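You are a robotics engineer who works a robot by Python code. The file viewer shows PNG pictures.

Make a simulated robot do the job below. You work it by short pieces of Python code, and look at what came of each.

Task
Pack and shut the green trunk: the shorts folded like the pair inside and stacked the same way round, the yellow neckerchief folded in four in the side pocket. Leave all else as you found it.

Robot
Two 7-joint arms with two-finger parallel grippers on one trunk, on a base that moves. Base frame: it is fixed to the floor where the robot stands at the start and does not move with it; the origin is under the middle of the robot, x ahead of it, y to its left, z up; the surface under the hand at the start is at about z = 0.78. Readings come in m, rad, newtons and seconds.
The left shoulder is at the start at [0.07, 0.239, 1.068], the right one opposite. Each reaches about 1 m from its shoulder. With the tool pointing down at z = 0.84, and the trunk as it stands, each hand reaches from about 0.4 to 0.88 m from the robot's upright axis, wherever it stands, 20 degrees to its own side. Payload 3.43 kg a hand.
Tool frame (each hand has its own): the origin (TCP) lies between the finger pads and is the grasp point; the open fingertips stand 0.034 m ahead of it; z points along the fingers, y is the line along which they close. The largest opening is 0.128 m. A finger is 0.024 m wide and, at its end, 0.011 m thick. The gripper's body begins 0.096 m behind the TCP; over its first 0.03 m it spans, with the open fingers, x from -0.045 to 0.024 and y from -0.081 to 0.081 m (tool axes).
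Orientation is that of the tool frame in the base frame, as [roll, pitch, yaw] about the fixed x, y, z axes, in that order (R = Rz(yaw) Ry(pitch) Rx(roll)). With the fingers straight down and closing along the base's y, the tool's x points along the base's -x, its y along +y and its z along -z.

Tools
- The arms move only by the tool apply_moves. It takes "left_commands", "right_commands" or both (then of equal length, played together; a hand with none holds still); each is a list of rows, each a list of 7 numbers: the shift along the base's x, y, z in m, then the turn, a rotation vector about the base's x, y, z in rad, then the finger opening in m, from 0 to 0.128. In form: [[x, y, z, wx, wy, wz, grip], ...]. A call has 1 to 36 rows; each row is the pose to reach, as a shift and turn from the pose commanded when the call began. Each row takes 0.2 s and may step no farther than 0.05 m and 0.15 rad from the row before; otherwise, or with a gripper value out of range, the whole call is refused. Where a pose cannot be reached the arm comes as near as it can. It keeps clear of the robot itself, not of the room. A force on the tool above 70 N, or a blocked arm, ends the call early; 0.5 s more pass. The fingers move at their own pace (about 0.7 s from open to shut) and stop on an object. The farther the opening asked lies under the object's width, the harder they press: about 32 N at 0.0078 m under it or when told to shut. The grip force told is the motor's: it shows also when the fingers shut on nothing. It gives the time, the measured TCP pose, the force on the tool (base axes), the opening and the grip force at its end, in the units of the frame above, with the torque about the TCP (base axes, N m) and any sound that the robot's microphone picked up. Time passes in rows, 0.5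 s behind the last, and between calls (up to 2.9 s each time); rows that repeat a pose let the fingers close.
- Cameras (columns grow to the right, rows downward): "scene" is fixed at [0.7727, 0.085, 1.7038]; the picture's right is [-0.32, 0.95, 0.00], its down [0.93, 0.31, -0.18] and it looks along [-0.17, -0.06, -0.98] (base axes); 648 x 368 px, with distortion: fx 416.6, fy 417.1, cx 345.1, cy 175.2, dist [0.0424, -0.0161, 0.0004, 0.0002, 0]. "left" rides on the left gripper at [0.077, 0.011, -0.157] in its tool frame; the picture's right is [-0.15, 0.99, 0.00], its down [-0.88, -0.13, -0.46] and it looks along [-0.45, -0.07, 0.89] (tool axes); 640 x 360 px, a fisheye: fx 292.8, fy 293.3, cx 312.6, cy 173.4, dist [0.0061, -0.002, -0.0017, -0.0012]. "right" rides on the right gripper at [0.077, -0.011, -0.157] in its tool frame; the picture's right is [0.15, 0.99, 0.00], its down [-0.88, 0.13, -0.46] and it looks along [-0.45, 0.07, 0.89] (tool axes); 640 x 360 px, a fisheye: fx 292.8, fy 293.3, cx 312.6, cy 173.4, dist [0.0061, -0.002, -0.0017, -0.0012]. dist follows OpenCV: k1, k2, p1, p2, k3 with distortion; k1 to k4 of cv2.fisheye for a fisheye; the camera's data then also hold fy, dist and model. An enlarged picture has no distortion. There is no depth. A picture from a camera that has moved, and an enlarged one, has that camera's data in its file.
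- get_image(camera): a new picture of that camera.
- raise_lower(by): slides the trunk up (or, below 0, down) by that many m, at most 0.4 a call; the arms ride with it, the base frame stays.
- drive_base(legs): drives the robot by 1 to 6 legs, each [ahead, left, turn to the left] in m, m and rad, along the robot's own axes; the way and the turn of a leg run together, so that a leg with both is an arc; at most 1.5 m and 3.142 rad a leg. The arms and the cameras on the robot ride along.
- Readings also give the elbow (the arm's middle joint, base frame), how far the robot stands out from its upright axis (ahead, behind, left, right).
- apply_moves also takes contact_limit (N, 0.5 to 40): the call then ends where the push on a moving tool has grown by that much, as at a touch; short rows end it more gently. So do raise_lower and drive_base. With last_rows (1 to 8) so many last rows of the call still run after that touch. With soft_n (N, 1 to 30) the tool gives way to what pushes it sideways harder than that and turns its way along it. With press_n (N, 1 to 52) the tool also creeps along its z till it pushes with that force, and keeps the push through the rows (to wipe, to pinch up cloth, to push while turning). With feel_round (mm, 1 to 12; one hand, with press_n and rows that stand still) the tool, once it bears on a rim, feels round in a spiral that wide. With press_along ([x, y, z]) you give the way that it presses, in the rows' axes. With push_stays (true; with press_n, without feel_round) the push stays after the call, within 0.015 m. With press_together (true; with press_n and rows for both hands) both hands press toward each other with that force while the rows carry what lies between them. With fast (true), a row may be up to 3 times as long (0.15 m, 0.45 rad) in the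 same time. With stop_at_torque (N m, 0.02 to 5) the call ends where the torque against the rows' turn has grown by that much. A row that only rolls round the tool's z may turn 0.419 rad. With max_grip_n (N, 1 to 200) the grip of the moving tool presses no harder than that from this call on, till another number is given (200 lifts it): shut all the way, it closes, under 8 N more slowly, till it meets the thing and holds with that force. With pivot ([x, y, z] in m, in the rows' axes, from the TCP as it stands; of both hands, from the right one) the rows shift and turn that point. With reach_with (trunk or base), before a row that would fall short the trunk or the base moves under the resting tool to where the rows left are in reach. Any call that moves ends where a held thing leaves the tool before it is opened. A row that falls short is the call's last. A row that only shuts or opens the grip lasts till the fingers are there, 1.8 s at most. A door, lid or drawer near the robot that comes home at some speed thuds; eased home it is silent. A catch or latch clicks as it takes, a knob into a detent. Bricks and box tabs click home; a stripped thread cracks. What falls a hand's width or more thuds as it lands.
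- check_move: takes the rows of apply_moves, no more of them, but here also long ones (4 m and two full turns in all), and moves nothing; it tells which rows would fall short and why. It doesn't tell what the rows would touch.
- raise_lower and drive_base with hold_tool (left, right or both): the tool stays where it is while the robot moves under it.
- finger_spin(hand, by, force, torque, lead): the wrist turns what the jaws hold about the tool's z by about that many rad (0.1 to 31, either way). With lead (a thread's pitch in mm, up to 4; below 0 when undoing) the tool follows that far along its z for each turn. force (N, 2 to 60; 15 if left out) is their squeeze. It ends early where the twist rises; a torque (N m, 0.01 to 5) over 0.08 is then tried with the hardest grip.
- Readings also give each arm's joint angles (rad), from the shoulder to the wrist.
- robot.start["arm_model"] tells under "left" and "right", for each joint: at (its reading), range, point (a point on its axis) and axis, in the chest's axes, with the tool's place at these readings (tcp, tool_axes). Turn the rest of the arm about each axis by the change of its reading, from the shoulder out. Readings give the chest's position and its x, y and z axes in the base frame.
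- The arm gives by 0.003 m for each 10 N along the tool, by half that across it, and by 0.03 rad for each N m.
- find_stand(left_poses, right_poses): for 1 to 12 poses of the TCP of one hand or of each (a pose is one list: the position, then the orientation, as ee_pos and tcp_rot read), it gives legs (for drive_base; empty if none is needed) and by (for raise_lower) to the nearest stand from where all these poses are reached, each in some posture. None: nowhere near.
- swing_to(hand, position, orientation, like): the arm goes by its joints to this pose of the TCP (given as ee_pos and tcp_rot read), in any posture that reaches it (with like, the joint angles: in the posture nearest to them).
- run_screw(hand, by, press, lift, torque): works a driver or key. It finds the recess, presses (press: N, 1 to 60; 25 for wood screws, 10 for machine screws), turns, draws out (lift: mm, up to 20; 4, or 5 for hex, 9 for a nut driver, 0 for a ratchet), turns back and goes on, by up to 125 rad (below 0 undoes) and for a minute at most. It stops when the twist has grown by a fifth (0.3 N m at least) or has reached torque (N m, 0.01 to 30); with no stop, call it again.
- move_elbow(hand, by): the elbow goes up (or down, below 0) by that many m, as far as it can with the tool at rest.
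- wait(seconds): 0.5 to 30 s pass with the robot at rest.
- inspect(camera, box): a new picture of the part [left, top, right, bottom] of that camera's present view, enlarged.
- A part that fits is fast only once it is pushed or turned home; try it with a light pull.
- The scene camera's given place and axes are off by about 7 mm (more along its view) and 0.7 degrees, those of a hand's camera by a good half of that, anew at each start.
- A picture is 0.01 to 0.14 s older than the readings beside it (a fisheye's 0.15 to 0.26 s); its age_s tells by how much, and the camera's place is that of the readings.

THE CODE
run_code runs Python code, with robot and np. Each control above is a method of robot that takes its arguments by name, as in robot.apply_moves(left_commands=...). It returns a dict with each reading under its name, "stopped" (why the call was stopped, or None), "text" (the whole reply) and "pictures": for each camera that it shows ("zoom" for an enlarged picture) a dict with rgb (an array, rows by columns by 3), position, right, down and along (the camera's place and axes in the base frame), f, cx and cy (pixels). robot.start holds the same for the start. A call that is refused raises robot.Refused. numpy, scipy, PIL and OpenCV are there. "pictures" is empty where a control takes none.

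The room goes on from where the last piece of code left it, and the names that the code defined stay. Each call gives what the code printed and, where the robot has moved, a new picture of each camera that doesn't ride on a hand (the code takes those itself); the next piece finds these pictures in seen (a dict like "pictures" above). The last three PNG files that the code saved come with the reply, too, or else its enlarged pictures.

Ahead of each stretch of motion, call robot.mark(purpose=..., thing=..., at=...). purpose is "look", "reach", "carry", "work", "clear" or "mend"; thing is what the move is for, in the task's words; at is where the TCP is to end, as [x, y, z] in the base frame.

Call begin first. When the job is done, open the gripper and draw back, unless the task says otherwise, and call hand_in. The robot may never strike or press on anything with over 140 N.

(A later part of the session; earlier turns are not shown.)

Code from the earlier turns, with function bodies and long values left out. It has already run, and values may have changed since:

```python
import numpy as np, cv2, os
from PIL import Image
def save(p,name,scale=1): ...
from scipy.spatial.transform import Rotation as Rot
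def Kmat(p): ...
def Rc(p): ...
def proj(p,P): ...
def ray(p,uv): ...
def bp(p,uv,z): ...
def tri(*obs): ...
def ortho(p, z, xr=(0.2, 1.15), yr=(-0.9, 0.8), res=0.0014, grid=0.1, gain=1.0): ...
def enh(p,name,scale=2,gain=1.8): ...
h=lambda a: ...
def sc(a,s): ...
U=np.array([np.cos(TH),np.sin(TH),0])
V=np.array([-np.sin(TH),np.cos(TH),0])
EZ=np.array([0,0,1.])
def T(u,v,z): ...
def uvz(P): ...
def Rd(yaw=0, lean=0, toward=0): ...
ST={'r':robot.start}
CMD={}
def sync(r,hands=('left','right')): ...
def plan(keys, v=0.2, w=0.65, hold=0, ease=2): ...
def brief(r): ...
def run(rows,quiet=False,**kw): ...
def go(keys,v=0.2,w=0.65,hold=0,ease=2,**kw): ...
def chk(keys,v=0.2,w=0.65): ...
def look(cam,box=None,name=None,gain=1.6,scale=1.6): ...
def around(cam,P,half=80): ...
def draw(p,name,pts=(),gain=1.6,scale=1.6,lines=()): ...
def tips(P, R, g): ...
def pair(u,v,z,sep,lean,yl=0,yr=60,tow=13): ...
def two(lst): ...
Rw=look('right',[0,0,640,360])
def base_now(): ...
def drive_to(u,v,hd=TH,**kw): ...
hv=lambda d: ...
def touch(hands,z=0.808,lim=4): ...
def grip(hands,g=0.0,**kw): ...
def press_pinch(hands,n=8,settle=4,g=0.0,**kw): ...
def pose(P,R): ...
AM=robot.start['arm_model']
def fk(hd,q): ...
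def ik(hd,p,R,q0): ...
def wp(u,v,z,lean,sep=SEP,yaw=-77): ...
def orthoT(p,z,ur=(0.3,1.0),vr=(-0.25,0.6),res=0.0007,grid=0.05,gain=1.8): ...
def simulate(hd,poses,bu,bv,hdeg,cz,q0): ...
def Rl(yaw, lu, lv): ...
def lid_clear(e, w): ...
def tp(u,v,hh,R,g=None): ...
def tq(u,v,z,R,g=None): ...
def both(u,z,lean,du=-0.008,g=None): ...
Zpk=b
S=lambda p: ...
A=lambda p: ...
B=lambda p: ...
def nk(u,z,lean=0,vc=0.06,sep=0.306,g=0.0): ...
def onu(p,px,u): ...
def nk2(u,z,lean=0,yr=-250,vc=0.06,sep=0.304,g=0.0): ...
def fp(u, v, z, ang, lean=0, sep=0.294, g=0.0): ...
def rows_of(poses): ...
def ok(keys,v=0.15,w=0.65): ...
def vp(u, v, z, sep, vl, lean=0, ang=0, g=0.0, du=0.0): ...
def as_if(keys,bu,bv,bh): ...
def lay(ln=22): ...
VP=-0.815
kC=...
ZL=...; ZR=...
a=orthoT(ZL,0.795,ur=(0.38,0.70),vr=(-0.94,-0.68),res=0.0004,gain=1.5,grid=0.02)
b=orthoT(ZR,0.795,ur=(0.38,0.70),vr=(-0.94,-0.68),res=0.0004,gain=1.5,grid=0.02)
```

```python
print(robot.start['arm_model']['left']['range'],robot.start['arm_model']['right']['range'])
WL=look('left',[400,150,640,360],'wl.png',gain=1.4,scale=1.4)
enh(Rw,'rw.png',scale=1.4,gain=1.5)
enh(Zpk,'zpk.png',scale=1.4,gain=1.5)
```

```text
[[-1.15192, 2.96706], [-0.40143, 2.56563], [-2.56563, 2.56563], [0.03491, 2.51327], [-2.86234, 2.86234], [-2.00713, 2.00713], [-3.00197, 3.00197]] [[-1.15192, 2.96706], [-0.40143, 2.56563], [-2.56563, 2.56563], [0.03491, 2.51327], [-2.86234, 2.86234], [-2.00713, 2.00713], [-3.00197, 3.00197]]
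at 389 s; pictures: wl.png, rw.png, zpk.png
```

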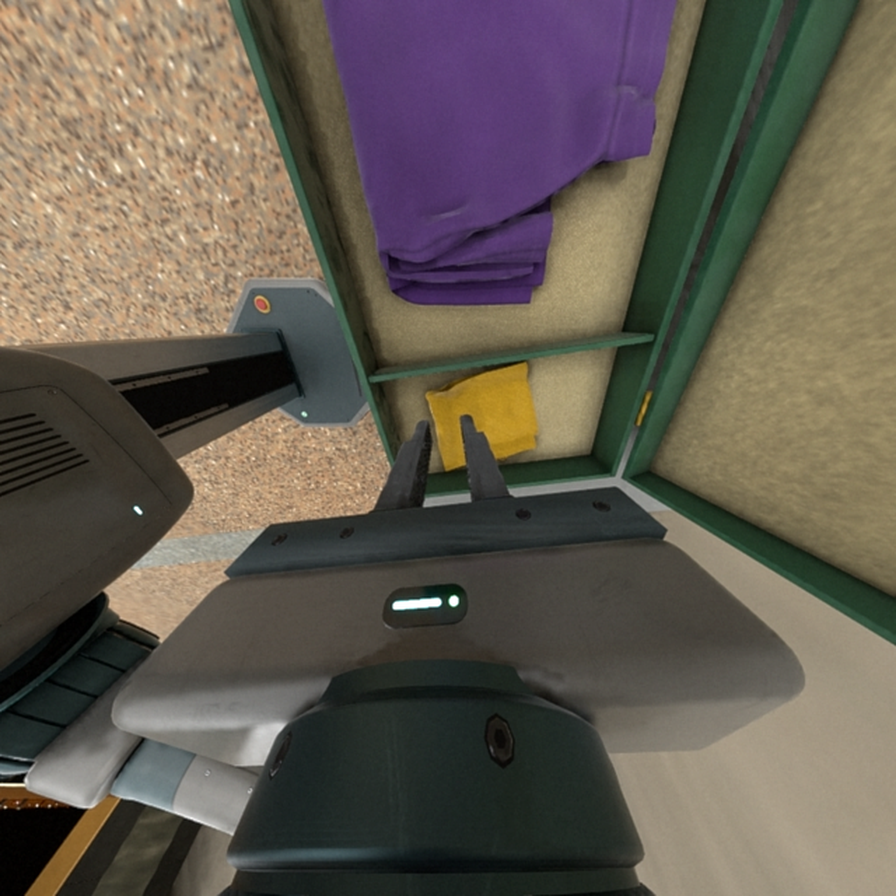

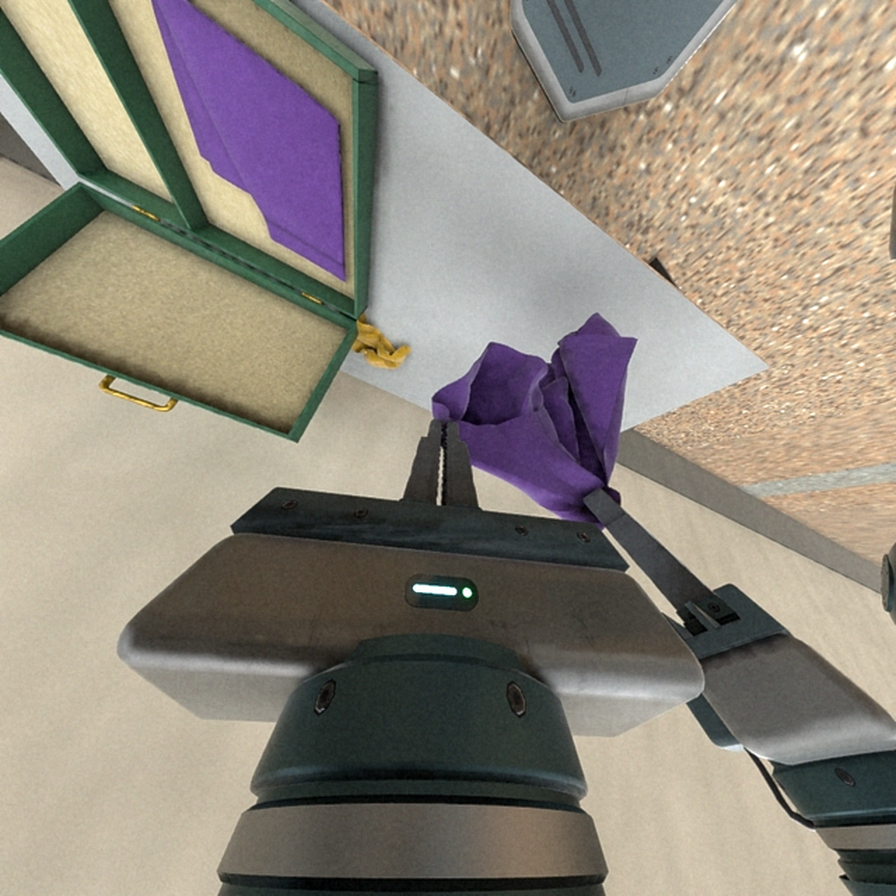

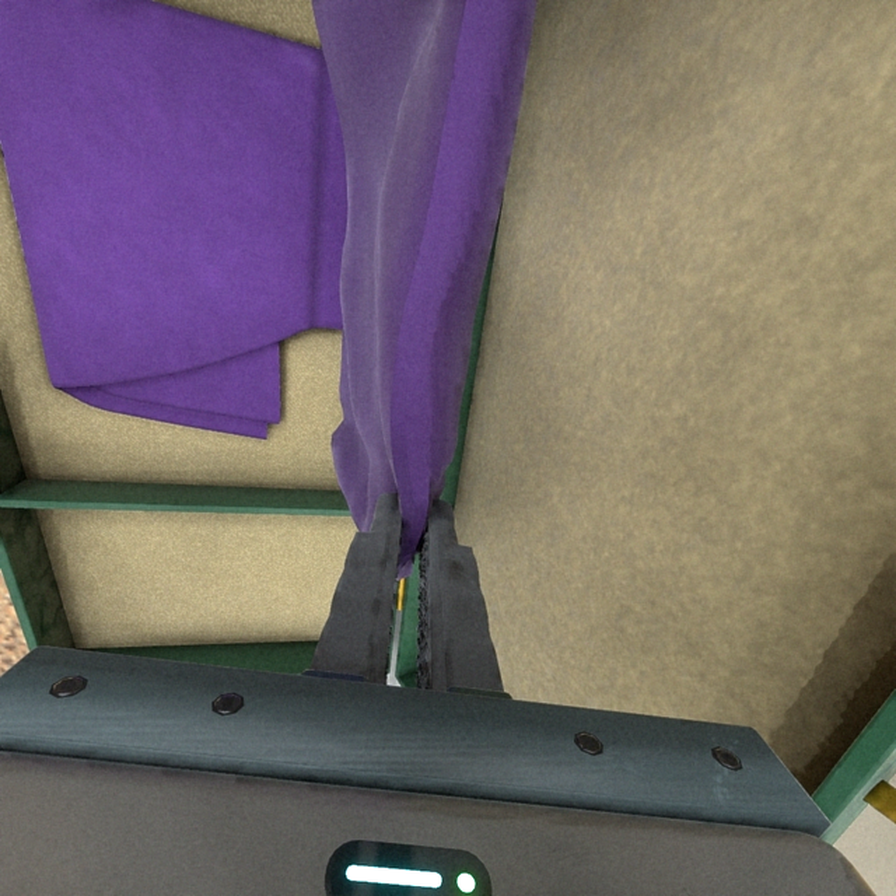

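```python
HU,HZ=0.752,0.857
er=lambda th:np.array([-np.cos(np.radians(th)),0,np.sin(np.radians(th))]); en=lambda th:np.array([np.sin(np.radians(th)),0,np.cos(np.radians(th))])
H0=np.array([HU,0,HZ])
def onlid(p,px,off,th=105):
    o=uvz(p['position']); d=uvz(ray(p,px)); t=(off-(o-H0)@en(th))/(d@en(th)); X=o+t*d; return X,(X-H0)@er(th)
for px in [(103,387),(168,409),(135,400),(110,376),(175,400)]: print(px,onlid(Rw,sc(px,1.4),0.0275))
print('corner',onlid(Rw,sc((298,442),1.4),0.0))
print(uvz(Rw['position']))
print('Zpk',onlid(Zpk,sc((872,793),1.4),0.0275))
r=ST['r']; print(r['left_joint angles'],r['right_joint angles'],r['chest position'])
m=AM['left']; print(np.round(m['point'],3),m['tcp'])
```

```text
(103, 387) (array([ 0.8874, -0.6597,  1.2561]), np.float64(0.4205336195683634))
(168, 409) (array([ 0.8871, -0.5413,  1.2548]), np.float64(0.4191998133340329))
(135, 400) (array([ 0.8884, -0.6005,  1.2597]), np.float64(0.4243225453677474))
(110, 376) (array([ 0.8804, -0.6635,  1.2299]), np.float64(0.39343832402569845))
(175, 400) (array([ 0.8808, -0.5412,  1.2313]), np.float64(0.39482538097473124))
corner (array([ 0.8532, -0.2612,  1.2348]), np.float64(0.3910783657616735))
[ 0.2815 -0.0296  1.4187]
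Zpk (array([ 0.8789, -0.6705,  1.2245]), np.float64(0.38782825010489685))
[2.117, 0.435, -1.852, 1.836, 2.044, -1.351, -0.141] [1.801, 0.51, -1.44, 1.782, -1.293, 1.695, 2.745] [0.0902, -0.7229, 1.0663]
[[0.066 0.163 0.001]
 [0.066 0.239 0.001]
 [0.14  0.343 0.018]
 [0.339 0.565 0.066]
 [0.406 0.478 0.089]
 [0.488 0.267 0.12 ]
 [0.489 0.267 0.065]] [0.4901, 0.2667, -0.1156]
at 389 s; pictures: none, as the robot has not moved
```

```python
RB=0.424; NB=0.0275; VH=-0.60
def bar(th): return H0+RB*er(th)+NB*en(th)+np.array([0,VH,0])
def Rh(p,phi,sg=1):
    p_,f_=np.radians(p),np.radians(phi)
    z=np.cos(f_)*(np.cos(p_)*U-np.sin(p_)*EZ)-np.sin(f_)*V; y=sg*(np.sin(p_)*U+np.cos(p_)*EZ); x=np.cross(y,z)
    return Rot.from_matrix(np.c_[x,y,z])
def hp(th,p,phi,sg=1,d=0.016,g=None):
    R=Rh(p,phi,sg); return (T(*bar(th))-R.apply([0,0,0.034-d]),R,g)
def arc(po,pc,phi,sg=1,n=8,phic=None):
    return [hp(th,pc+(po-pc)*th/105,phi if phic is None else phic+(phi-phic)*th/105,sg)[:2] for th in np.linspace(105,0,n)]
import time,itertools
t0=time.time(); res=[]
ql=np.array(ST['r']['left_joint angles'])
for bu,bv,hd_,cz,po,pc,phi in itertools.product((-0.04,0.02,0.08),(-0.72,),(-8,-25),(1.07,1.2,1.32),(60,70),(35,50),(0,25)):
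    o=simulate('left',[(CMD['left'][0],CMD['left'][1])]+arc(po,pc,phi,n=6),bu,bv,hd_,cz,ql)[1:]
    res.append((round(max(x[0] for x in o),4),round(min(x[1] for x in o),2),bu,bv,hd_,cz,po,pc,phi,np.round([x[0] for x in o],3).tolist()))
    if time.time()-t0>100: break
res.sort(key=lambda x:(x[0],-x[1])); print(len(res),time.time()-t0)
for x in res[:15]: print(x)
```

```text
144 36.891650676727295
(np.float64(0.0867), np.float64(0.05), -0.04, -0.72, -8, 1.32, 70, 50, 0, [0.002, 0.0, 0.0, 0.026, 0.087, 0.038])
(np.float64(0.0898), np.float64(0.05), -0.04, -0.72, -8, 1.32, 60, 50, 0, [0.0, 0.0, 0.0, 0.036, 0.09, 0.038])
(np.float64(0.0956), np.float64(0.05), -0.04, -0.72, -8, 1.32, 70, 50, 25, [0.0, 0.0, 0.0, 0.034, 0.096, 0.034])
(np.float64(0.096), np.float64(0.05), -0.04, -0.72, -8, 1.32, 60, 35, 0, [0.0, 0.0, 0.0, 0.058, 0.096, 0.009])
(np.float64(0.0967), np.float64(0.05), -0.04, -0.72, -8, 1.32, 70, 35, 0, [0.002, 0.0, 0.0, 0.049, 0.097, 0.009])
(np.float64(0.0988), np.float64(0.05), -0.04, -0.72, -8, 1.2, 60, 50, 0, [0.0, 0.0, 0.0, 0.007, 0.091, 0.099])
(np.float64(0.0988), np.float64(0.05), -0.04, -0.72, -8, 1.2, 70, 50, 0, [0.026, 0.0, 0.0, 0.0, 0.086, 0.099])
(np.float64(0.099), np.float64(0.05), -0.04, -0.72, -8, 1.32, 60, 50, 25, [0.0, 0.0, 0.0, 0.044, 0.099, 0.034])
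(np.float64(0.1061), np.float64(0.05), -0.04, -0.72, -8, 1.32, 60, 35, 25, [0.0, 0.0, 0.0, 0.065, 0.106, 0.01])
(np.float64(0.1069), np.float64(0.05), -0.04, -0.72, -8, 1.32, 70, 35, 25, [0.0, 0.0, 0.0, 0.056, 0.107, 0.01])
(np.float64(0.11), np.float64(0.05), -0.04, -0.72, -8, 1.2, 60, 50, 25, [0.0, 0.0, 0.0, 0.018, 0.107, 0.11])
(np.float64(0.11), np.float64(0.05), -0.04, -0.72, -8, 1.2, 70, 50, 25, [0.021, 0.0, 0.0, 0.008, 0.102, 0.11])
(np.float64(0.11), np.float64(0.05), 0.02, -0.72, -8, 1.32, 60, 35, 0, [0.0, 0.0, 0.0, 0.091, 0.11, 0.085])
(np.float64(0.1109), np.float64(0.05), 0.02, -0.72, -8, 1.32, 70, 35, 0, [0.0, 0.0, 0.0, 0.082, 0.111, 0.085])
(np.float64(0.1112), np.float64(0.05), -0.04, -0.72, -8, 1.2, 70, 35, 0, [0.026, 0.0, 0.0, 0.02, 0.111, 0.09])
at 389 s; pictures: none, as the robot has not moved
```

```python
t0=time.time(); res=[]
for (bu,bv,hd_),cz,po,pc,phi in itertools.product([(-0.081,-0.721,-7.8),(-0.13,-0.721,-7.8),(-0.18,-0.72,-7.8),(-0.081,-0.92,-7.8),(-0.12,-0.88,-7.8)],(1.2,1.32,1.44),(55,65),(30,45),(0,30)):
    o=simulate('left',[(CMD['left'][0],CMD['left'][1])]+arc(po,pc,phi,n=7),bu,bv,hd_,cz,ql)[1:]
    res.append((round(float(max(x[0] for x in o)),4),round(float(min(x[1] for x in o)),2),bu,bv,hd_,cz,po,pc,phi,np.round([x[0] for x in o],3).tolist()))
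    if time.time()-t0>100: break
res.sort(key=lambda x:(x[0],-x[1])); print(len(res),time.time()-t0)
for x in res[:20]: print(x)
```

```text
120 35.09975862503052
(0.006, 0.14, -0.081, -0.92, -7.8, 1.44, 55, 45, 30, [0.006, 0.0, 0.0, 0.0, 0.0, 0.0, 0.0])
(0.006, 0.05, -0.081, -0.92, -7.8, 1.44, 55, 30, 30, [0.006, 0.0, 0.0, 0.0, 0.0, 0.0, 0.0])
(0.0118, 0.05, -0.081, -0.92, -7.8, 1.32, 55, 30, 30, [0.012, 0.0, 0.0, 0.0, 0.002, 0.0, 0.0])
(0.0118, 0.05, -0.081, -0.92, -7.8, 1.32, 55, 45, 30, [0.012, 0.0, 0.0, 0.0, 0.0, 0.002, 0.0])
(0.0179, 0.05, -0.081, -0.721, -7.8, 1.44, 65, 45, 30, [0.007, 0.0, 0.0, 0.0, 0.018, 0.0, 0.0])
(0.0185, 0.05, -0.12, -0.88, -7.8, 1.44, 55, 45, 0, [0.0, 0.0, 0.0, 0.0, 0.019, 0.005, 0.0])
(0.0188, 0.1, -0.13, -0.721, -7.8, 1.44, 55, 45, 30, [0.019, 0.0, 0.0, 0.0, 0.0, 0.0, 0.0])
(0.0188, 0.07, -0.13, -0.721, -7.8, 1.44, 55, 30, 30, [0.019, 0.0, 0.0, 0.0, 0.0, 0.0, 0.0])
(0.0217, 0.05, -0.081, -0.721, -7.8, 1.44, 55, 45, 30, [0.0, 0.0, 0.0, 0.0, 0.022, 0.0, 0.0])
(0.025, 0.14, -0.12, -0.88, -7.8, 1.44, 55, 30, 30, [0.025, 0.0, 0.0, 0.0, 0.0, 0.0, 0.0])
(0.025, 0.14, -0.12, -0.88, -7.8, 1.44, 55, 45, 30, [0.025, 0.0, 0.0, 0.0, 0.0, 0.0, 0.0])
(0.0264, 0.05, -0.081, -0.721, -7.8, 1.44, 65, 30, 30, [0.007, 0.0, 0.0, 0.0, 0.026, 0.0, 0.0])
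(0.027, 0.14, -0.081, -0.92, -7.8, 1.44, 65, 45, 30, [0.027, 0.0, 0.0, 0.0, 0.0, 0.0, 0.0])
(0.027, 0.05, -0.081, -0.721, -7.8, 1.44, 55, 30, 30, [0.0, 0.0, 0.0, 0.0, 0.027, 0.0, 0.0])
(0.027, 0.05, -0.081, -0.92, -7.8, 1.44, 65, 30, 30, [0.027, 0.0, 0.0, 0.0, 0.0, 0.0, 0.0])
(0.028, 0.05, -0.081, -0.721, -7.8, 1.44, 65, 45, 0, [0.004, 0.0, 0.0, 0.0, 0.028, 0.013, 0.0])
(0.0293, 0.05, -0.081, -0.92, -7.8, 1.2, 55, 45, 30, [0.029, 0.0, 0.0, 0.0, 0.0, 0.024, 0.01])
(0.0303, 0.05, -0.12, -0.88, -7.8, 1.32, 55, 30, 30, [0.03, 0.0, 0.0, 0.0, 0.0, 0.002, 0.0])
(0.0303, 0.05, -0.12, -0.88, -7.8, 1.32, 55, 45, 30, [0.03, 0.0, 0.0, 0.0, 0.0, 0.001, 0.0])
(0.0306, 0.05, -0.12, -0.88, -7.8, 1.44, 55, 30, 0, [0.0, 0.0, 0.0, 0.0, 0.031, 0.0, 0.0])
at 389 s; pictures: none, as the robot has not moved
```

```python
pit=lambda th:25+(76-25)*th/105
for cz in (1.27,1.33):
  for b1,b2,ths in [(0.015,-0.22,65),(0.015,-0.25,60)]:
    P1=[(CMD['left'][0]+EZ*(cz-1.068)+U*(b1+0.081),CMD['left'][1]),(T(0.75,-0.6,1.36),Rh(76,0))]+[hp(th,pit(th),0)[:2] for th in np.linspace(105,ths,4)]
    o=simulate('left',P1,b1,-0.72,-7.8,cz,ql)
    o2=simulate('left',[hp(th,pit(th),0)[:2] for th in np.linspace(ths,0,6)],b2,-0.72,-7.8,cz,o[-1][4])
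    print(cz,b1,b2,ths)
    for x in o[1:]+o2: print('  ',round(x[0],3),round(x[1],2),np.round(x[2],2),np.round(x[3],2),np.round(x[4],2))
```

```text
1.27 0.015 -0.22 65
   0.0 0.4 [ 0.45 -0.38  1.5 ] [ 0.69 -0.6   1.59] [ 2.22  0.46 -1.89  1.2   1.93 -1.61 -0.75]
   0.0 0.44 [ 0.52 -0.5   1.42] [ 0.83 -0.6   1.51] [ 1.95  0.18 -1.92  0.47  1.89 -1.56 -1.18]
   0.0 0.58 [ 0.47 -0.36  1.48] [ 0.7  -0.6   1.52] [ 2.15  0.5  -1.93  1.31  1.79 -1.42 -0.68]
   0.0 0.63 [ 0.43 -0.3   1.49] [ 0.58 -0.6   1.5 ] [ 2.27  0.65 -1.92  1.8   1.68 -1.38 -0.34]
   0.0 0.3 [ 0.4  -0.27  1.5 ] [ 0.46 -0.6   1.46] [ 2.33  0.72 -1.91  2.21  1.55 -1.39  0.01]
   0.0 0.63 [ 0.24 -0.34  1.45] [ 0.46 -0.6   1.46] [ 2.1   0.54 -1.94  1.44  1.53 -1.23 -0.54]
   0.0 0.61 [ 0.22 -0.29  1.44] [ 0.35 -0.6   1.4 ] [ 2.11  0.68 -1.96  1.9   1.26 -1.25 -0.15]
   0.0 0.26 [ 0.22 -0.28  1.41] [ 0.26 -0.6   1.32] [ 2.02  0.72 -1.98  2.25  0.95 -1.37  0.2 ]
   0.001 0.05 [ 0.25 -0.3   1.35] [ 0.18 -0.6   1.22] [ 1.85  0.67 -2.09  2.46  0.6  -1.58  0.5 ]
   0.011 0.05 [ 0.29 -0.37  1.29] [ 0.14 -0.61  1.11] [ 1.68  0.47 -2.38  2.46  0.26 -1.78  0.82]
   0.0 0.05 [ 0.29 -0.4   1.19] [ 0.1  -0.6   0.99] [ 1.42  0.39 -2.52  2.33 -0.04 -1.94  0.91]
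1.27 0.015 -0.25 60
   0.0 0.4 [ 0.45 -0.38  1.5 ] [ 0.69 -0.6   1.59] [ 2.22  0.46 -1.89  1.2   1.93 -1.61 -0.75]
   0.0 0.44 [ 0.52 -0.5   1.42] [ 0.83 -0.6   1.51] [ 1.95  0.18 -1.92  0.47  1.89 -1.56 -1.18]
   0.0 0.59 [ 0.46 -0.35  1.48] [ 0.69 -0.6   1.52] [ 2.16  0.52 -1.92  1.38  1.78 -1.42 -0.64]
   0.0 0.61 [ 0.42 -0.29  1.49] [ 0.55 -0.6   1.5 ] [ 2.28  0.67 -1.92  1.91  1.65 -1.38 -0.26]
   0.0 0.16 [ 0.4  -0.27  1.5 ] [ 0.42 -0.6   1.44] [ 2.34  0.73 -1.9   2.35  1.49 -1.41  0.16]
   0.0 0.62 [ 0.21 -0.33  1.45] [ 0.42 -0.6   1.44] [ 2.09  0.57 -1.95  1.52  1.45 -1.2  -0.46]
   0.0 0.59 [ 0.19 -0.29  1.43] [ 0.32 -0.6   1.38] [ 2.08  0.68 -1.97  1.93  1.18 -1.23 -0.1 ]
   0.0 0.29 [ 0.2  -0.28  1.39] [ 0.24 -0.6   1.3 ] [ 1.98  0.72 -2.    2.22  0.87 -1.36  0.21]
   0.0 0.11 [ 0.22 -0.29  1.33] [ 0.17 -0.6   1.21] [ 1.79  0.69 -2.08  2.4   0.53 -1.55  0.45]
   0.0 0.09 [ 0.24 -0.32  1.25] [ 0.12 -0.6   1.1 ] [ 1.56  0.62 -2.21  2.42  0.17 -1.74  0.59]
   0.0 0.18 [ 0.24 -0.34  1.16] [ 0.1  -0.6   0.99] [ 1.34  0.54 -2.32  2.27 -0.12 -1.83  0.68]
1.33 0.015 -0.22 65
   0.0 0.5 [ 0.46 -0.36  1.54] [ 0.69 -0.6   1.59] [ 2.17  0.51 -1.92  1.33  1.89 -1.51 -0.68]
   0.0 0.56 [ 0.52 -0.46  1.46] [ 0.83 -0.6   1.51] [ 1.91  0.27 -1.93  0.69  1.87 -1.45 -1.06]
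   0.0 0.61 [ 0.48 -0.35  1.51] [ 0.7  -0.6   1.52] [ 2.08  0.53 -1.95  1.41  1.73 -1.34 -0.61]
   0.0 0.61 [ 0.44 -0.29  1.53] [ 0.58 -0.6   1.5 ] [ 2.19  0.67 -1.96  1.88  1.58 -1.32 -0.25]
   0.0 0.23 [ 0.42 -0.27  1.53] [ 0.46 -0.6   1.46] [ 2.23  0.73 -1.95  2.29  1.4  -1.36  0.12]
   0.0 0.61 [ 0.25 -0.34  1.48] [ 0.46 -0.6   1.46] [ 2.02  0.57 -1.95  1.51  1.44 -1.18 -0.45]
   0.0 0.57 [ 0.23 -0.29  1.47] [ 0.35 -0.6   1.4 ] [ 2.01  0.69 -1.97  1.95  1.14 -1.23 -0.07]
   0.0 0.25 [ 0.24 -0.28  1.42] [ 0.26 -0.6   1.32] [ 1.89  0.72 -2.    2.26  0.8  -1.38  0.26]
   0.0 0.09 [ 0.26 -0.3   1.35] [ 0.18 -0.6   1.22] [ 1.67  0.67 -2.1   2.43  0.42 -1.61  0.5 ]
   0.0 0.12 [ 0.27 -0.33  1.26] [ 0.13 -0.6   1.11] [ 1.42  0.58 -2.25  2.4   0.05 -1.8   0.63]
   0.0 0.15 [ 0.25 -0.36  1.17] [ 0.1  -0.6   0.99] [ 1.2   0.49 -2.37  2.18 -0.21 -1.86  0.74]
1.33 0.015 -0.25 60
   0.0 0.5 [ 0.46 -0.36  1.54] [ 0.69 -0.6   1.59] [ 2.17  0.51 -1.92  1.33  1.89 -1.51 -0.68]
   0.0 0.56 [ 0.52 -0.46  1.46] [ 0.83 -0.6   1.51] [ 1.91  0.27 -1.93  0.69  1.87 -1.45 -1.06]
   0.0 0.62 [ 0.47 -0.34  1.51] [ 0.69 -0.6   1.52] [ 2.1   0.55 -1.95  1.47  1.71 -1.33 -0.57]
   0.0 0.52 [ 0.43 -0.28  1.53] [ 0.55 -0.6   1.5 ] [ 2.2   0.69 -1.95  1.99  1.53 -1.33 -0.17]
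   0.0 0.09 [ 0.43 -0.27  1.53] [ 0.42 -0.6   1.44] [ 2.21  0.72 -1.93  2.43  1.33 -1.41  0.27]
   0.0 0.61 [ 0.22 -0.33  1.48] [ 0.42 -0.6   1.44] [ 2.    0.59 -1.96  1.58  1.35 -1.15 -0.37]
   0.0 0.55 [ 0.21 -0.29  1.45] [ 0.32 -0.6   1.38] [ 1.96  0.69 -1.98  1.96  1.05 -1.22 -0.02]
   0.0 0.29 [ 0.21 -0.28  1.41] [ 0.24 -0.6   1.3 ] [ 1.84  0.72 -2.01  2.22  0.73 -1.37  0.27]
   0.0 0.16 [ 0.23 -0.29  1.34] [ 0.17 -0.6   1.21] [ 1.64  0.68 -2.1   2.35  0.38 -1.56  0.47]
   0.0 0.19 [ 0.23 -0.32  1.26] [ 0.12 -0.6   1.1 ] [ 1.42  0.61 -2.22  2.32  0.04 -1.71  0.6 ]
   0.0 0.24 [ 0.22 -0.35  1.18] [ 0.1  -0.6   0.99] [ 1.22  0.52 -2.32  2.13 -0.2  -1.77  0.7 ]
at 389 s; pictures: none, as the robot has not moved
```

```python
robot.mark(purpose='reach',thing='handle of the green trunk lid',at=list(hp(105,76,0)[0]))
r=robot.raise_lower(by=0.26); ST['r']=r; sync(r); brief(r)
r=drive_to(0.0,-0.722,np.radians(5.2))
Pp,Rp,_=hp(105,76,0)
k={'left':[(T(0.66,-0.66,1.33),Rh(82,0),0.03),(Pp-Rp.apply([0,0,0.075]),Rp,0.03)],
   'right':[(T(0.52,-1.02,1.24),Rd(-250),0.03),(T(0.48,-1.14,1.20),Rd(-240),0.03)]}
if ok(k,v=0.18):
    r=go(k,v=0.18)
    HL=look('left',[160,40,480,300],'hl.png',gain=1.4,scale=1.6)
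    WR=look('right',[0,0,640,360],'wr.png',gain=1.4,scale=1.4)
```

```text
t=392.2 stopped=None
 left pos [ 0.6238 -0.6126  1.2526] uvz [ 0.47   -0.7372  1.2526] F [ 0.  -0.1  0. ] w 0.0286 ff 0.1
 right pos [ 0.6583 -0.7652  1.2529] uvz [ 0.4693 -0.8937  1.2529] F [-0.2  0.4 -0.5] w 0.0286 ff 0.2
t=394.3 stopped=None
 left pos [ 0.7015 -0.595   1.254 ] uvz [ 0.5497 -0.7376  1.254 ] F [-0.4  0.4  0. ] w 0.0286 ff 0.0
 right pos [ 0.736  -0.7473  1.2542] uvz [ 0.549  -0.8937  1.2542] F [-0.4  0.5  0.3] w 0.0286 ff 0.0
base uv [-0.0022 -0.7215] 5.385803274229739
every row is in reach
t=398.3 stopped=None
 left pos [ 0.9788 -0.3911  1.3493] uvz [ 0.8657 -0.6013  1.3493] F [ 0.4  0.3 -0.8] w 0.0286 ff 0.2
 right pos [ 0.7235 -1.0028  1.1999] uvz [ 0.4794 -1.1399  1.1999] F [0.6 0.3 0.5] w 0.0286 ff 0.0
 left joints allow a turn about the tool's z of: [1.745, -4.189] | right joints allow a turn about the tool's z of: [0.873, -5.061]
at 398 s; pictures: scene, hl.png, wr.png
```

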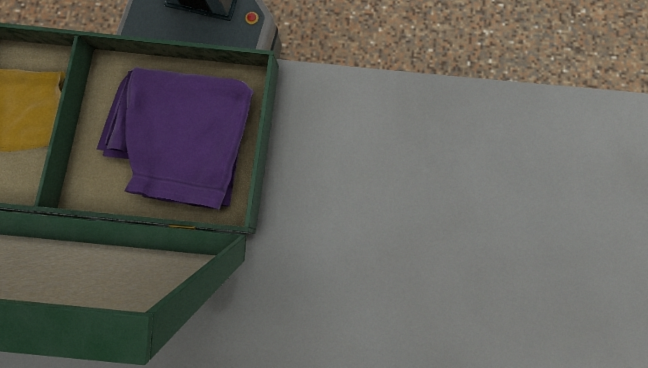

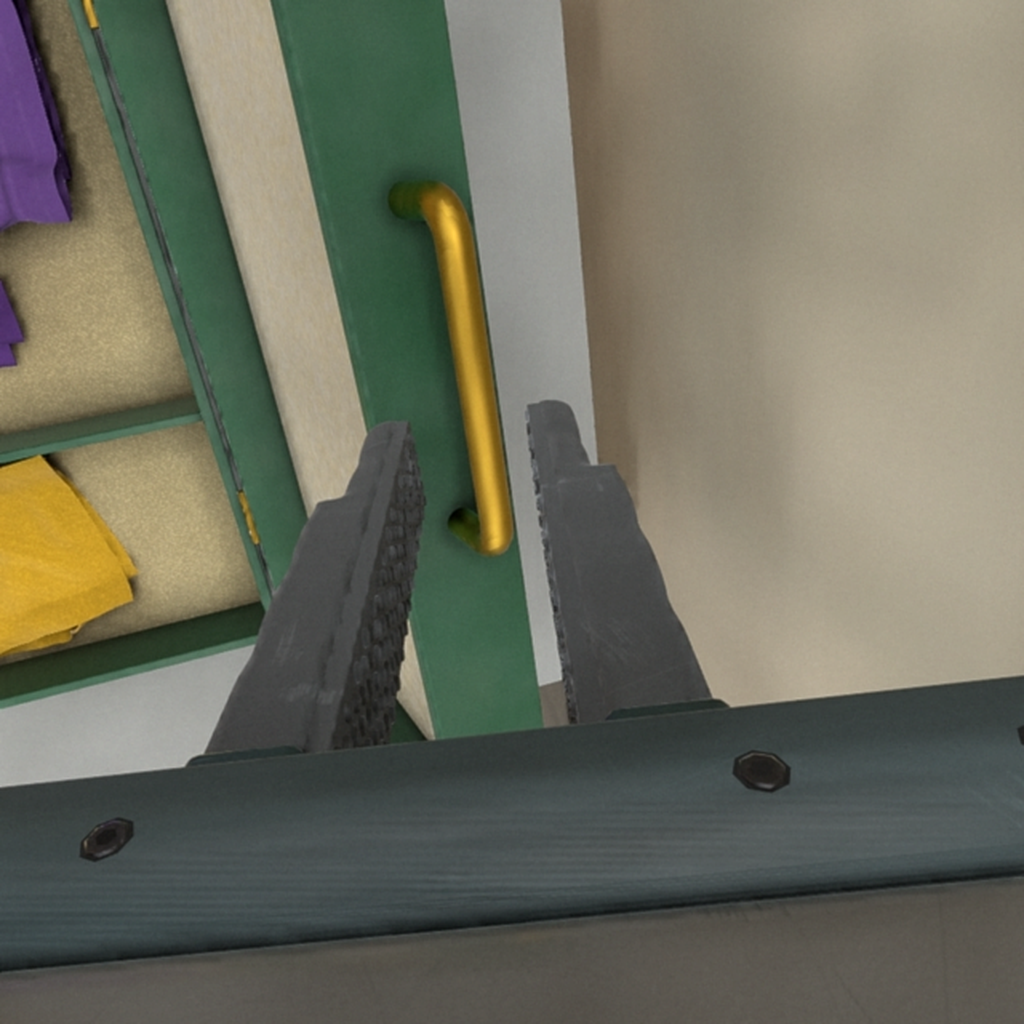

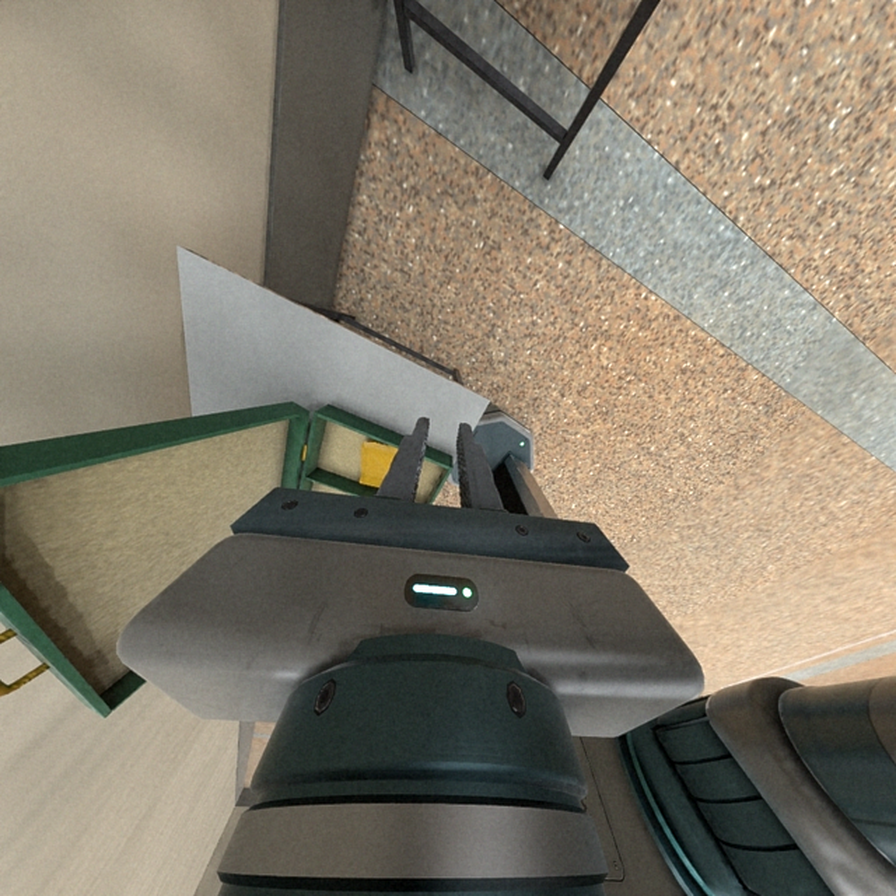

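```python
print(around('right',T(*bar(105)),50))
try:
    HR=look('right',[40,200,200,360],'hr.png',gain=1.6,scale=1.5)
except Exception as e: print(e)
for n,a_,b_ in [('left base',(403,200),(47,667)),('right base',(460,523),(14,633)),('left corner',(442,200),(2,689))]:
    X,e=tri((HL,sc(a_,1.6)),(WR,sc(b_,1.4))); x=uvz(X); print(n,x,np.round(e,4),(x-H0)@er(105),(x-H0)@en(105))
for n,a_,b_ in [('left base',(403,200),(175,400)),('right base',(460,523),(110,376)),('left corner',(442,200),(168,409)),('right corner',(496,542),(103,387))]:
    X,e=tri((HL,sc(a_,1.6)),(Rw,sc(b_,1.4))); x=uvz(X); print(n,x,np.round(e,4),(x-H0)@er(105),(x-H0)@en(105))
draw(HL,'hl.png',pts=[T(*bar(105))],lines=tips(Pp,Rp,0.03)+[[T(*(bar(105)+[0,d,0])) for d in (-0.05,0.05)]],gain=1.4)
```

```text
[0, np.float64(279.92049148410024), np.float64(52.366633777830316), 360]
left base [ 0.8787 -0.5419  1.2268] [0.001 0.001] 0.3899816940162607 0.026649191603045175
right base [ 0.8774 -0.6635  1.2269] [0.0007 0.0007] 0.38979256765512255 0.025351080975831004
left corner [ 0.8903 -0.5441  1.2513] [0.0046 0.0046] 0.41671245117425887 0.031563791844118956
left base [ 0.8778 -0.5403  1.2319] [0.0012 0.0012] 0.39466913285789784 0.02453635470586163
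right base [ 0.8766 -0.6604  1.2311] [0.0007 0.0007] 0.3936465148829967 0.023511573624476555
left corner [ 0.8859 -0.5412  1.255 ] [0.0006 0.0006] 0.4190573981174673 0.02635815865309506
right corner [ 0.8851 -0.6585  1.2568] [0.0009 0.0009] 0.42060706342650944 0.025048313568013267
at 398 s; pictures: hr.png, hl.png
```

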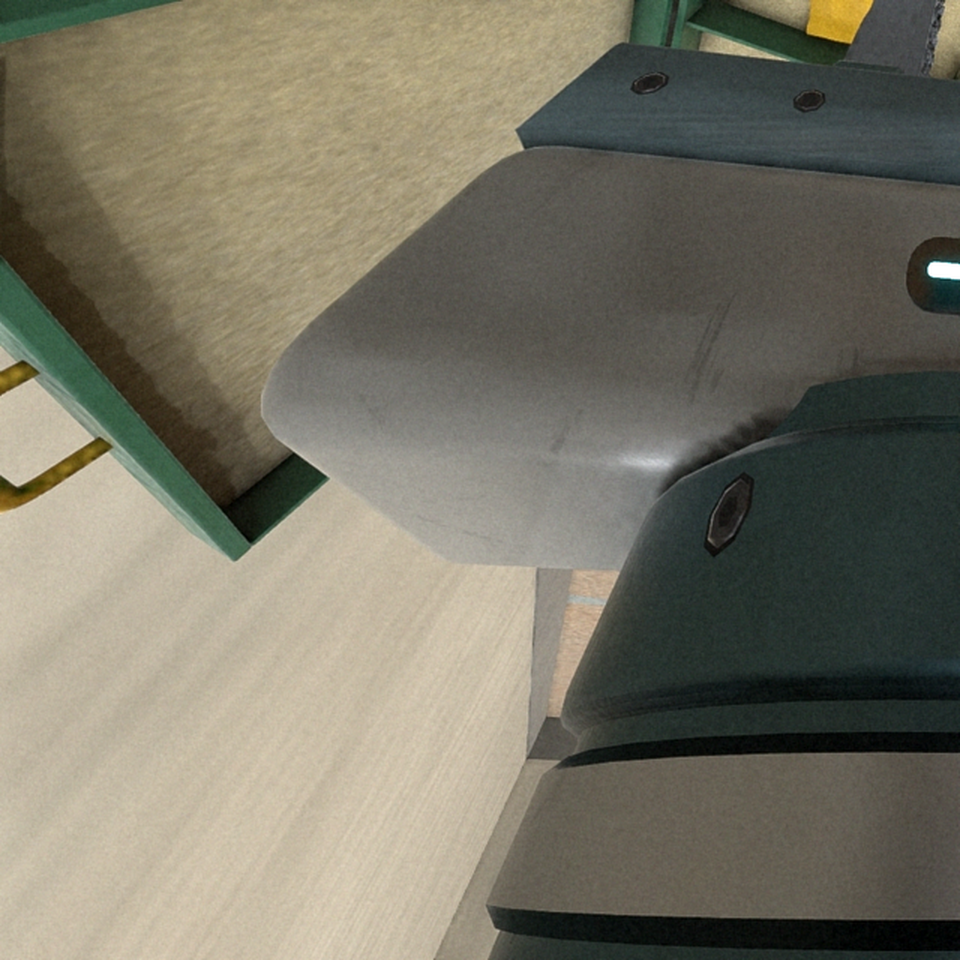

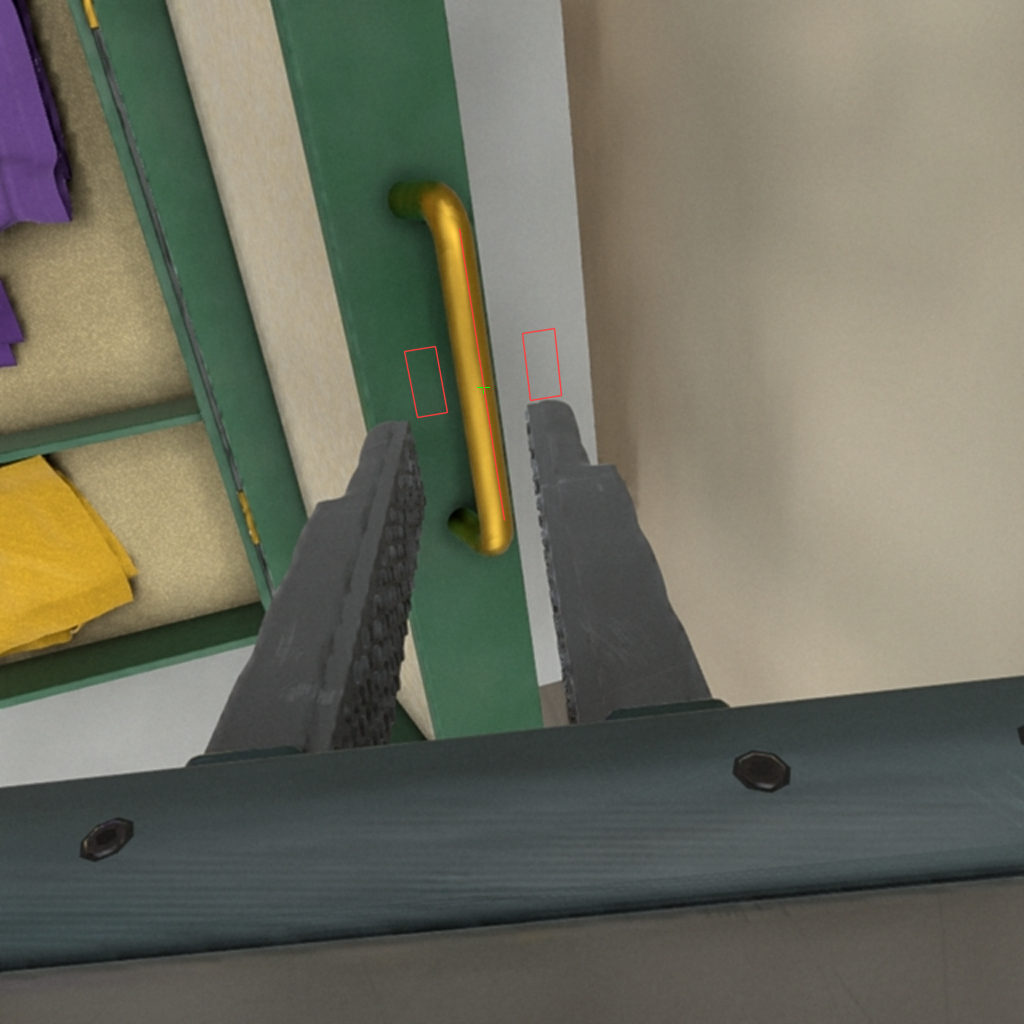

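```python
RB=0.422; NB=0.028
Pp,Rp,_=hp(105,76,0,d=0.016)
r=go({'left':[(Pp-Rp.apply([0,0,0.02]),Rp,0.028)]},v=0.1,quiet=True)
r=go({'left':[(Pp,Rp,0.028)]},v=0.025,ease=0,contact_limit=5)
if not r['stopped']:
    r=grip(['left'],0.0)
    print(r['left_moment'])
    HL=look('left',[240,60,400,220],'hl.png',gain=1.4,scale=1.4)
```

```text
t=402.0 stopped=None
 left pos [ 0.9964 -0.3864  1.2756] uvz [ 0.8839 -0.6006  1.2756] F [0.  0.1 0.4] w 0.0286 ff 0.0
 right pos [ 0.7235 -1.0028  1.1999] uvz [ 0.4794 -1.1399  1.1999] F [0.5 0.3 0.4] w 0.0286 ff 0.1
 left joints allow a turn about the tool's z of: [1.92, -4.189]
t=402.6 stopped=None
 left pos [ 0.9972 -0.3859  1.2755] uvz [ 0.8848 -0.6003  1.2755] F [2.5 0.4 2.1] w 0.0116 ff 31.9
 right pos [ 0.7237 -1.0027  1.1997] uvz [ 0.4796 -1.1398  1.1997] F [0.7 0.3 0.4] w 0.0286 ff 0.0
 left joints allow a turn about the tool's z of: [1.92, -4.189]
[0.0, -0.01, -0.22]
at 403 s; pictures: scene, hl.png
```

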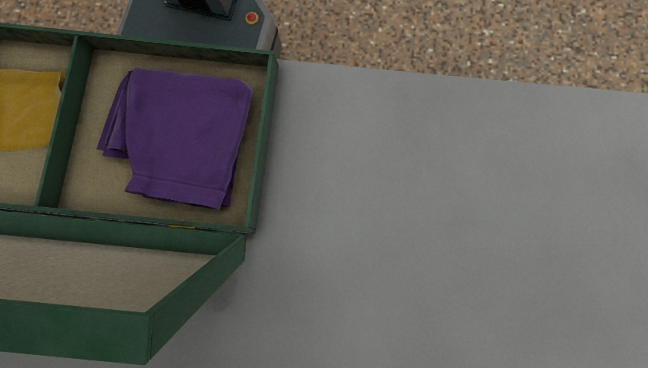

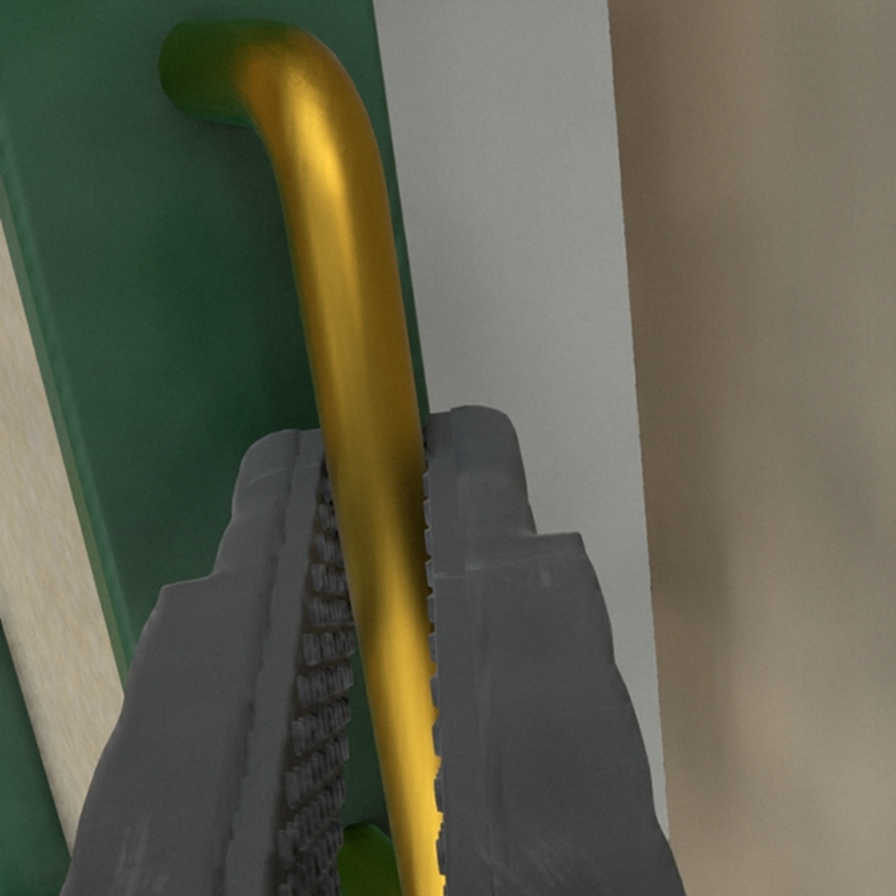

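```python
robot.mark(purpose='work',thing='lid of the green trunk, shut it',at=list(hp(0,25,0)[0]))
def arc_to(t0,t1,v=0.12,dr=0.0,**kw):
    n=max(2,int(abs(t1-t0)/5)+1); ks=[]
    for th in np.linspace(t0,t1,n+1)[1:]:
        P,R,_=hp(th,pit(th),0); ks.append((P+T(*er(th))*dr,R,0.0))
    k={'left':ks}
    if not ok(k,v=v): return None
    r=go(k,v=v,quiet=True,**kw); F=uvz(r['left_force']); M=uvz(r['left_moment'])
    print('th',t1,'stopped',r['stopped'],'F radial %.1f tang %.1f v %.1f'%(F@er(t1),F@en(t1),F[1]),'M',M,'w',r['left_gripper_width'],'pos',uvz(r['left_ee_pos']),r.get('sound'))
    return r
r=arc_to(105,86,v=0.1)
F=uvz(r['left_force'])
if not r['stopped'] and abs(F@er(86))<10 and abs(F[1])<8: r=arc_to(86,68)
HL=look('left',[200,40,440,260],'hl.png',gain=1.4,scale=1.4)
```

```text
every row is in reach
th 86 stopped None F radial 2.3 tang 2.0 v -0.1 M [ 0.0892 -0.1027 -0.12  ] w 0.0116 pos [ 0.7423 -0.6001  1.2969] None
every row is in reach
th 68 stopped None F radial -0.6 tang -0.6 v 0.3 M [ 0.1911 -0.1057  0.01  ] w 0.0116 pos [ 0.6103 -0.5998  1.2746] None
at 408 s; pictures: scene, hl.png
```

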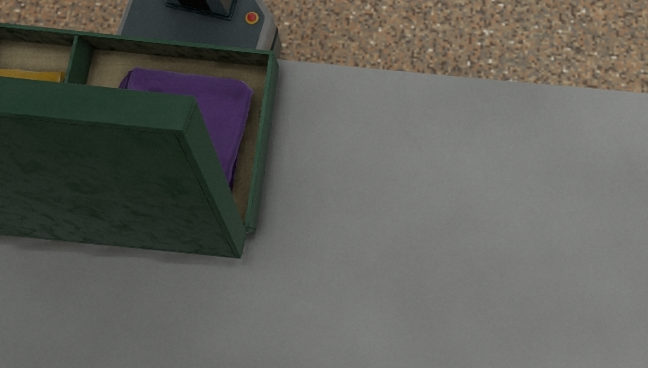

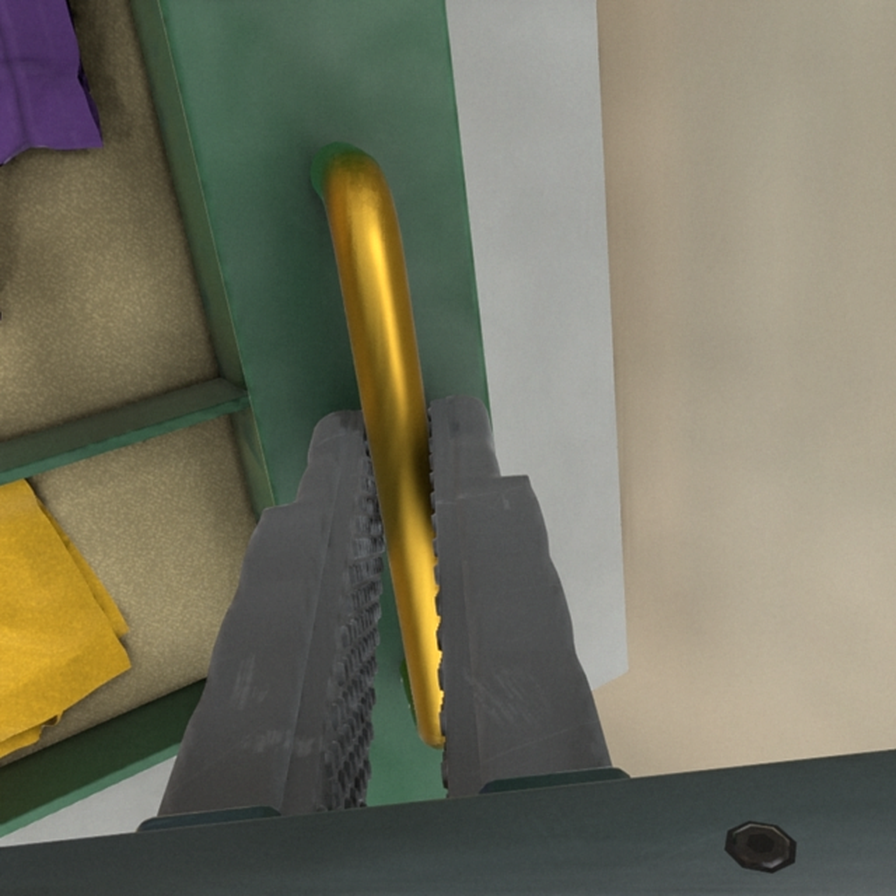

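```python
Pc,Rc,gc=CMD['left']
r=drive_to(-0.265,-0.722,np.radians(5.39),hold_tool='left')
print(uvz(r['left_force']),uvz(r['left_ee_pos'])-uvz(Pc),r['left_gripper_width'],r['stopped'],CMD['left'][2])
HL=look('left',[200,40,440,260],'hl.png',gain=1.4,scale=1.4)
```

```text
t=413.8 stopped=None
 left pos [ 0.7315 -0.4468  1.2753] uvz [ 0.6122 -0.5999  1.2753] F [-4.3  7.9  2.4] w 0.0116 ff 31.9
 right pos [ 0.4661 -1.063   1.2005] uvz [ 0.215  -1.1406  1.2005] F [0.2 0.7 0.2] w 0.0286 ff 0.1
base uv [-0.2611 -0.7225] 4.984732817638162
[-2.4127  8.6648  2.4   ] [0.0019 0.0001 0.0013] 0.0116 None 0.0
at 414 s; pictures: scene, hl.png
```

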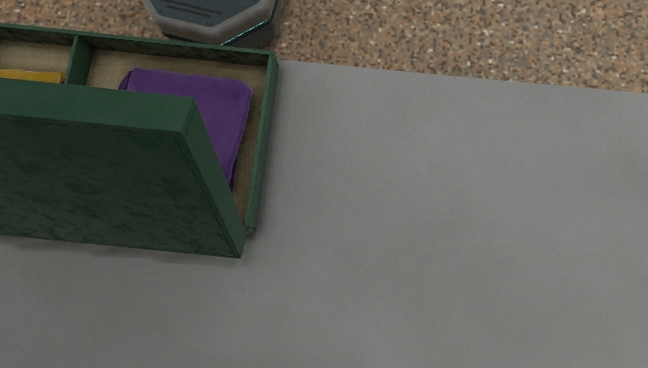

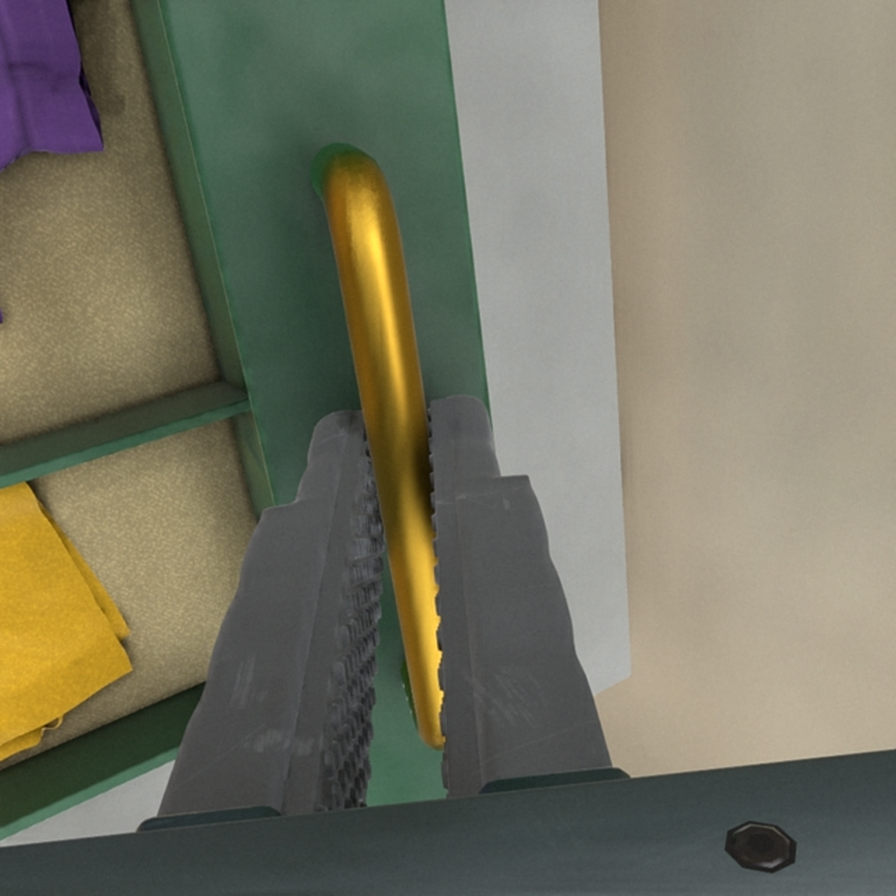

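```python
VH=-0.5975
r=arc_to(68,38)
if r is not None:
    F=uvz(r['left_force'])
    if not r['stopped'] and abs(F@er(38))<10 and abs(F[1])<9: r=arc_to(38,8)
HL=look('left',[0,0,640,360],'hl.png',gain=1.4,scale=1.4)
```

```text
every row is in reach
th 38 stopped None F radial 0.6 tang -2.9 v -0.8 M [ 0.0067 -0.1042  0.06  ] w 0.0116 pos [ 0.4228 -0.5997  1.151 ] None
every row is in reach
th 8 stopped None F radial 0.7 tang -5.0 v -1.0 M [-0.099  -0.1619  0.01  ] w 0.0116 pos [ 0.322  -0.5996  0.9524] None
at 420 s; pictures: scene, hl.png
```

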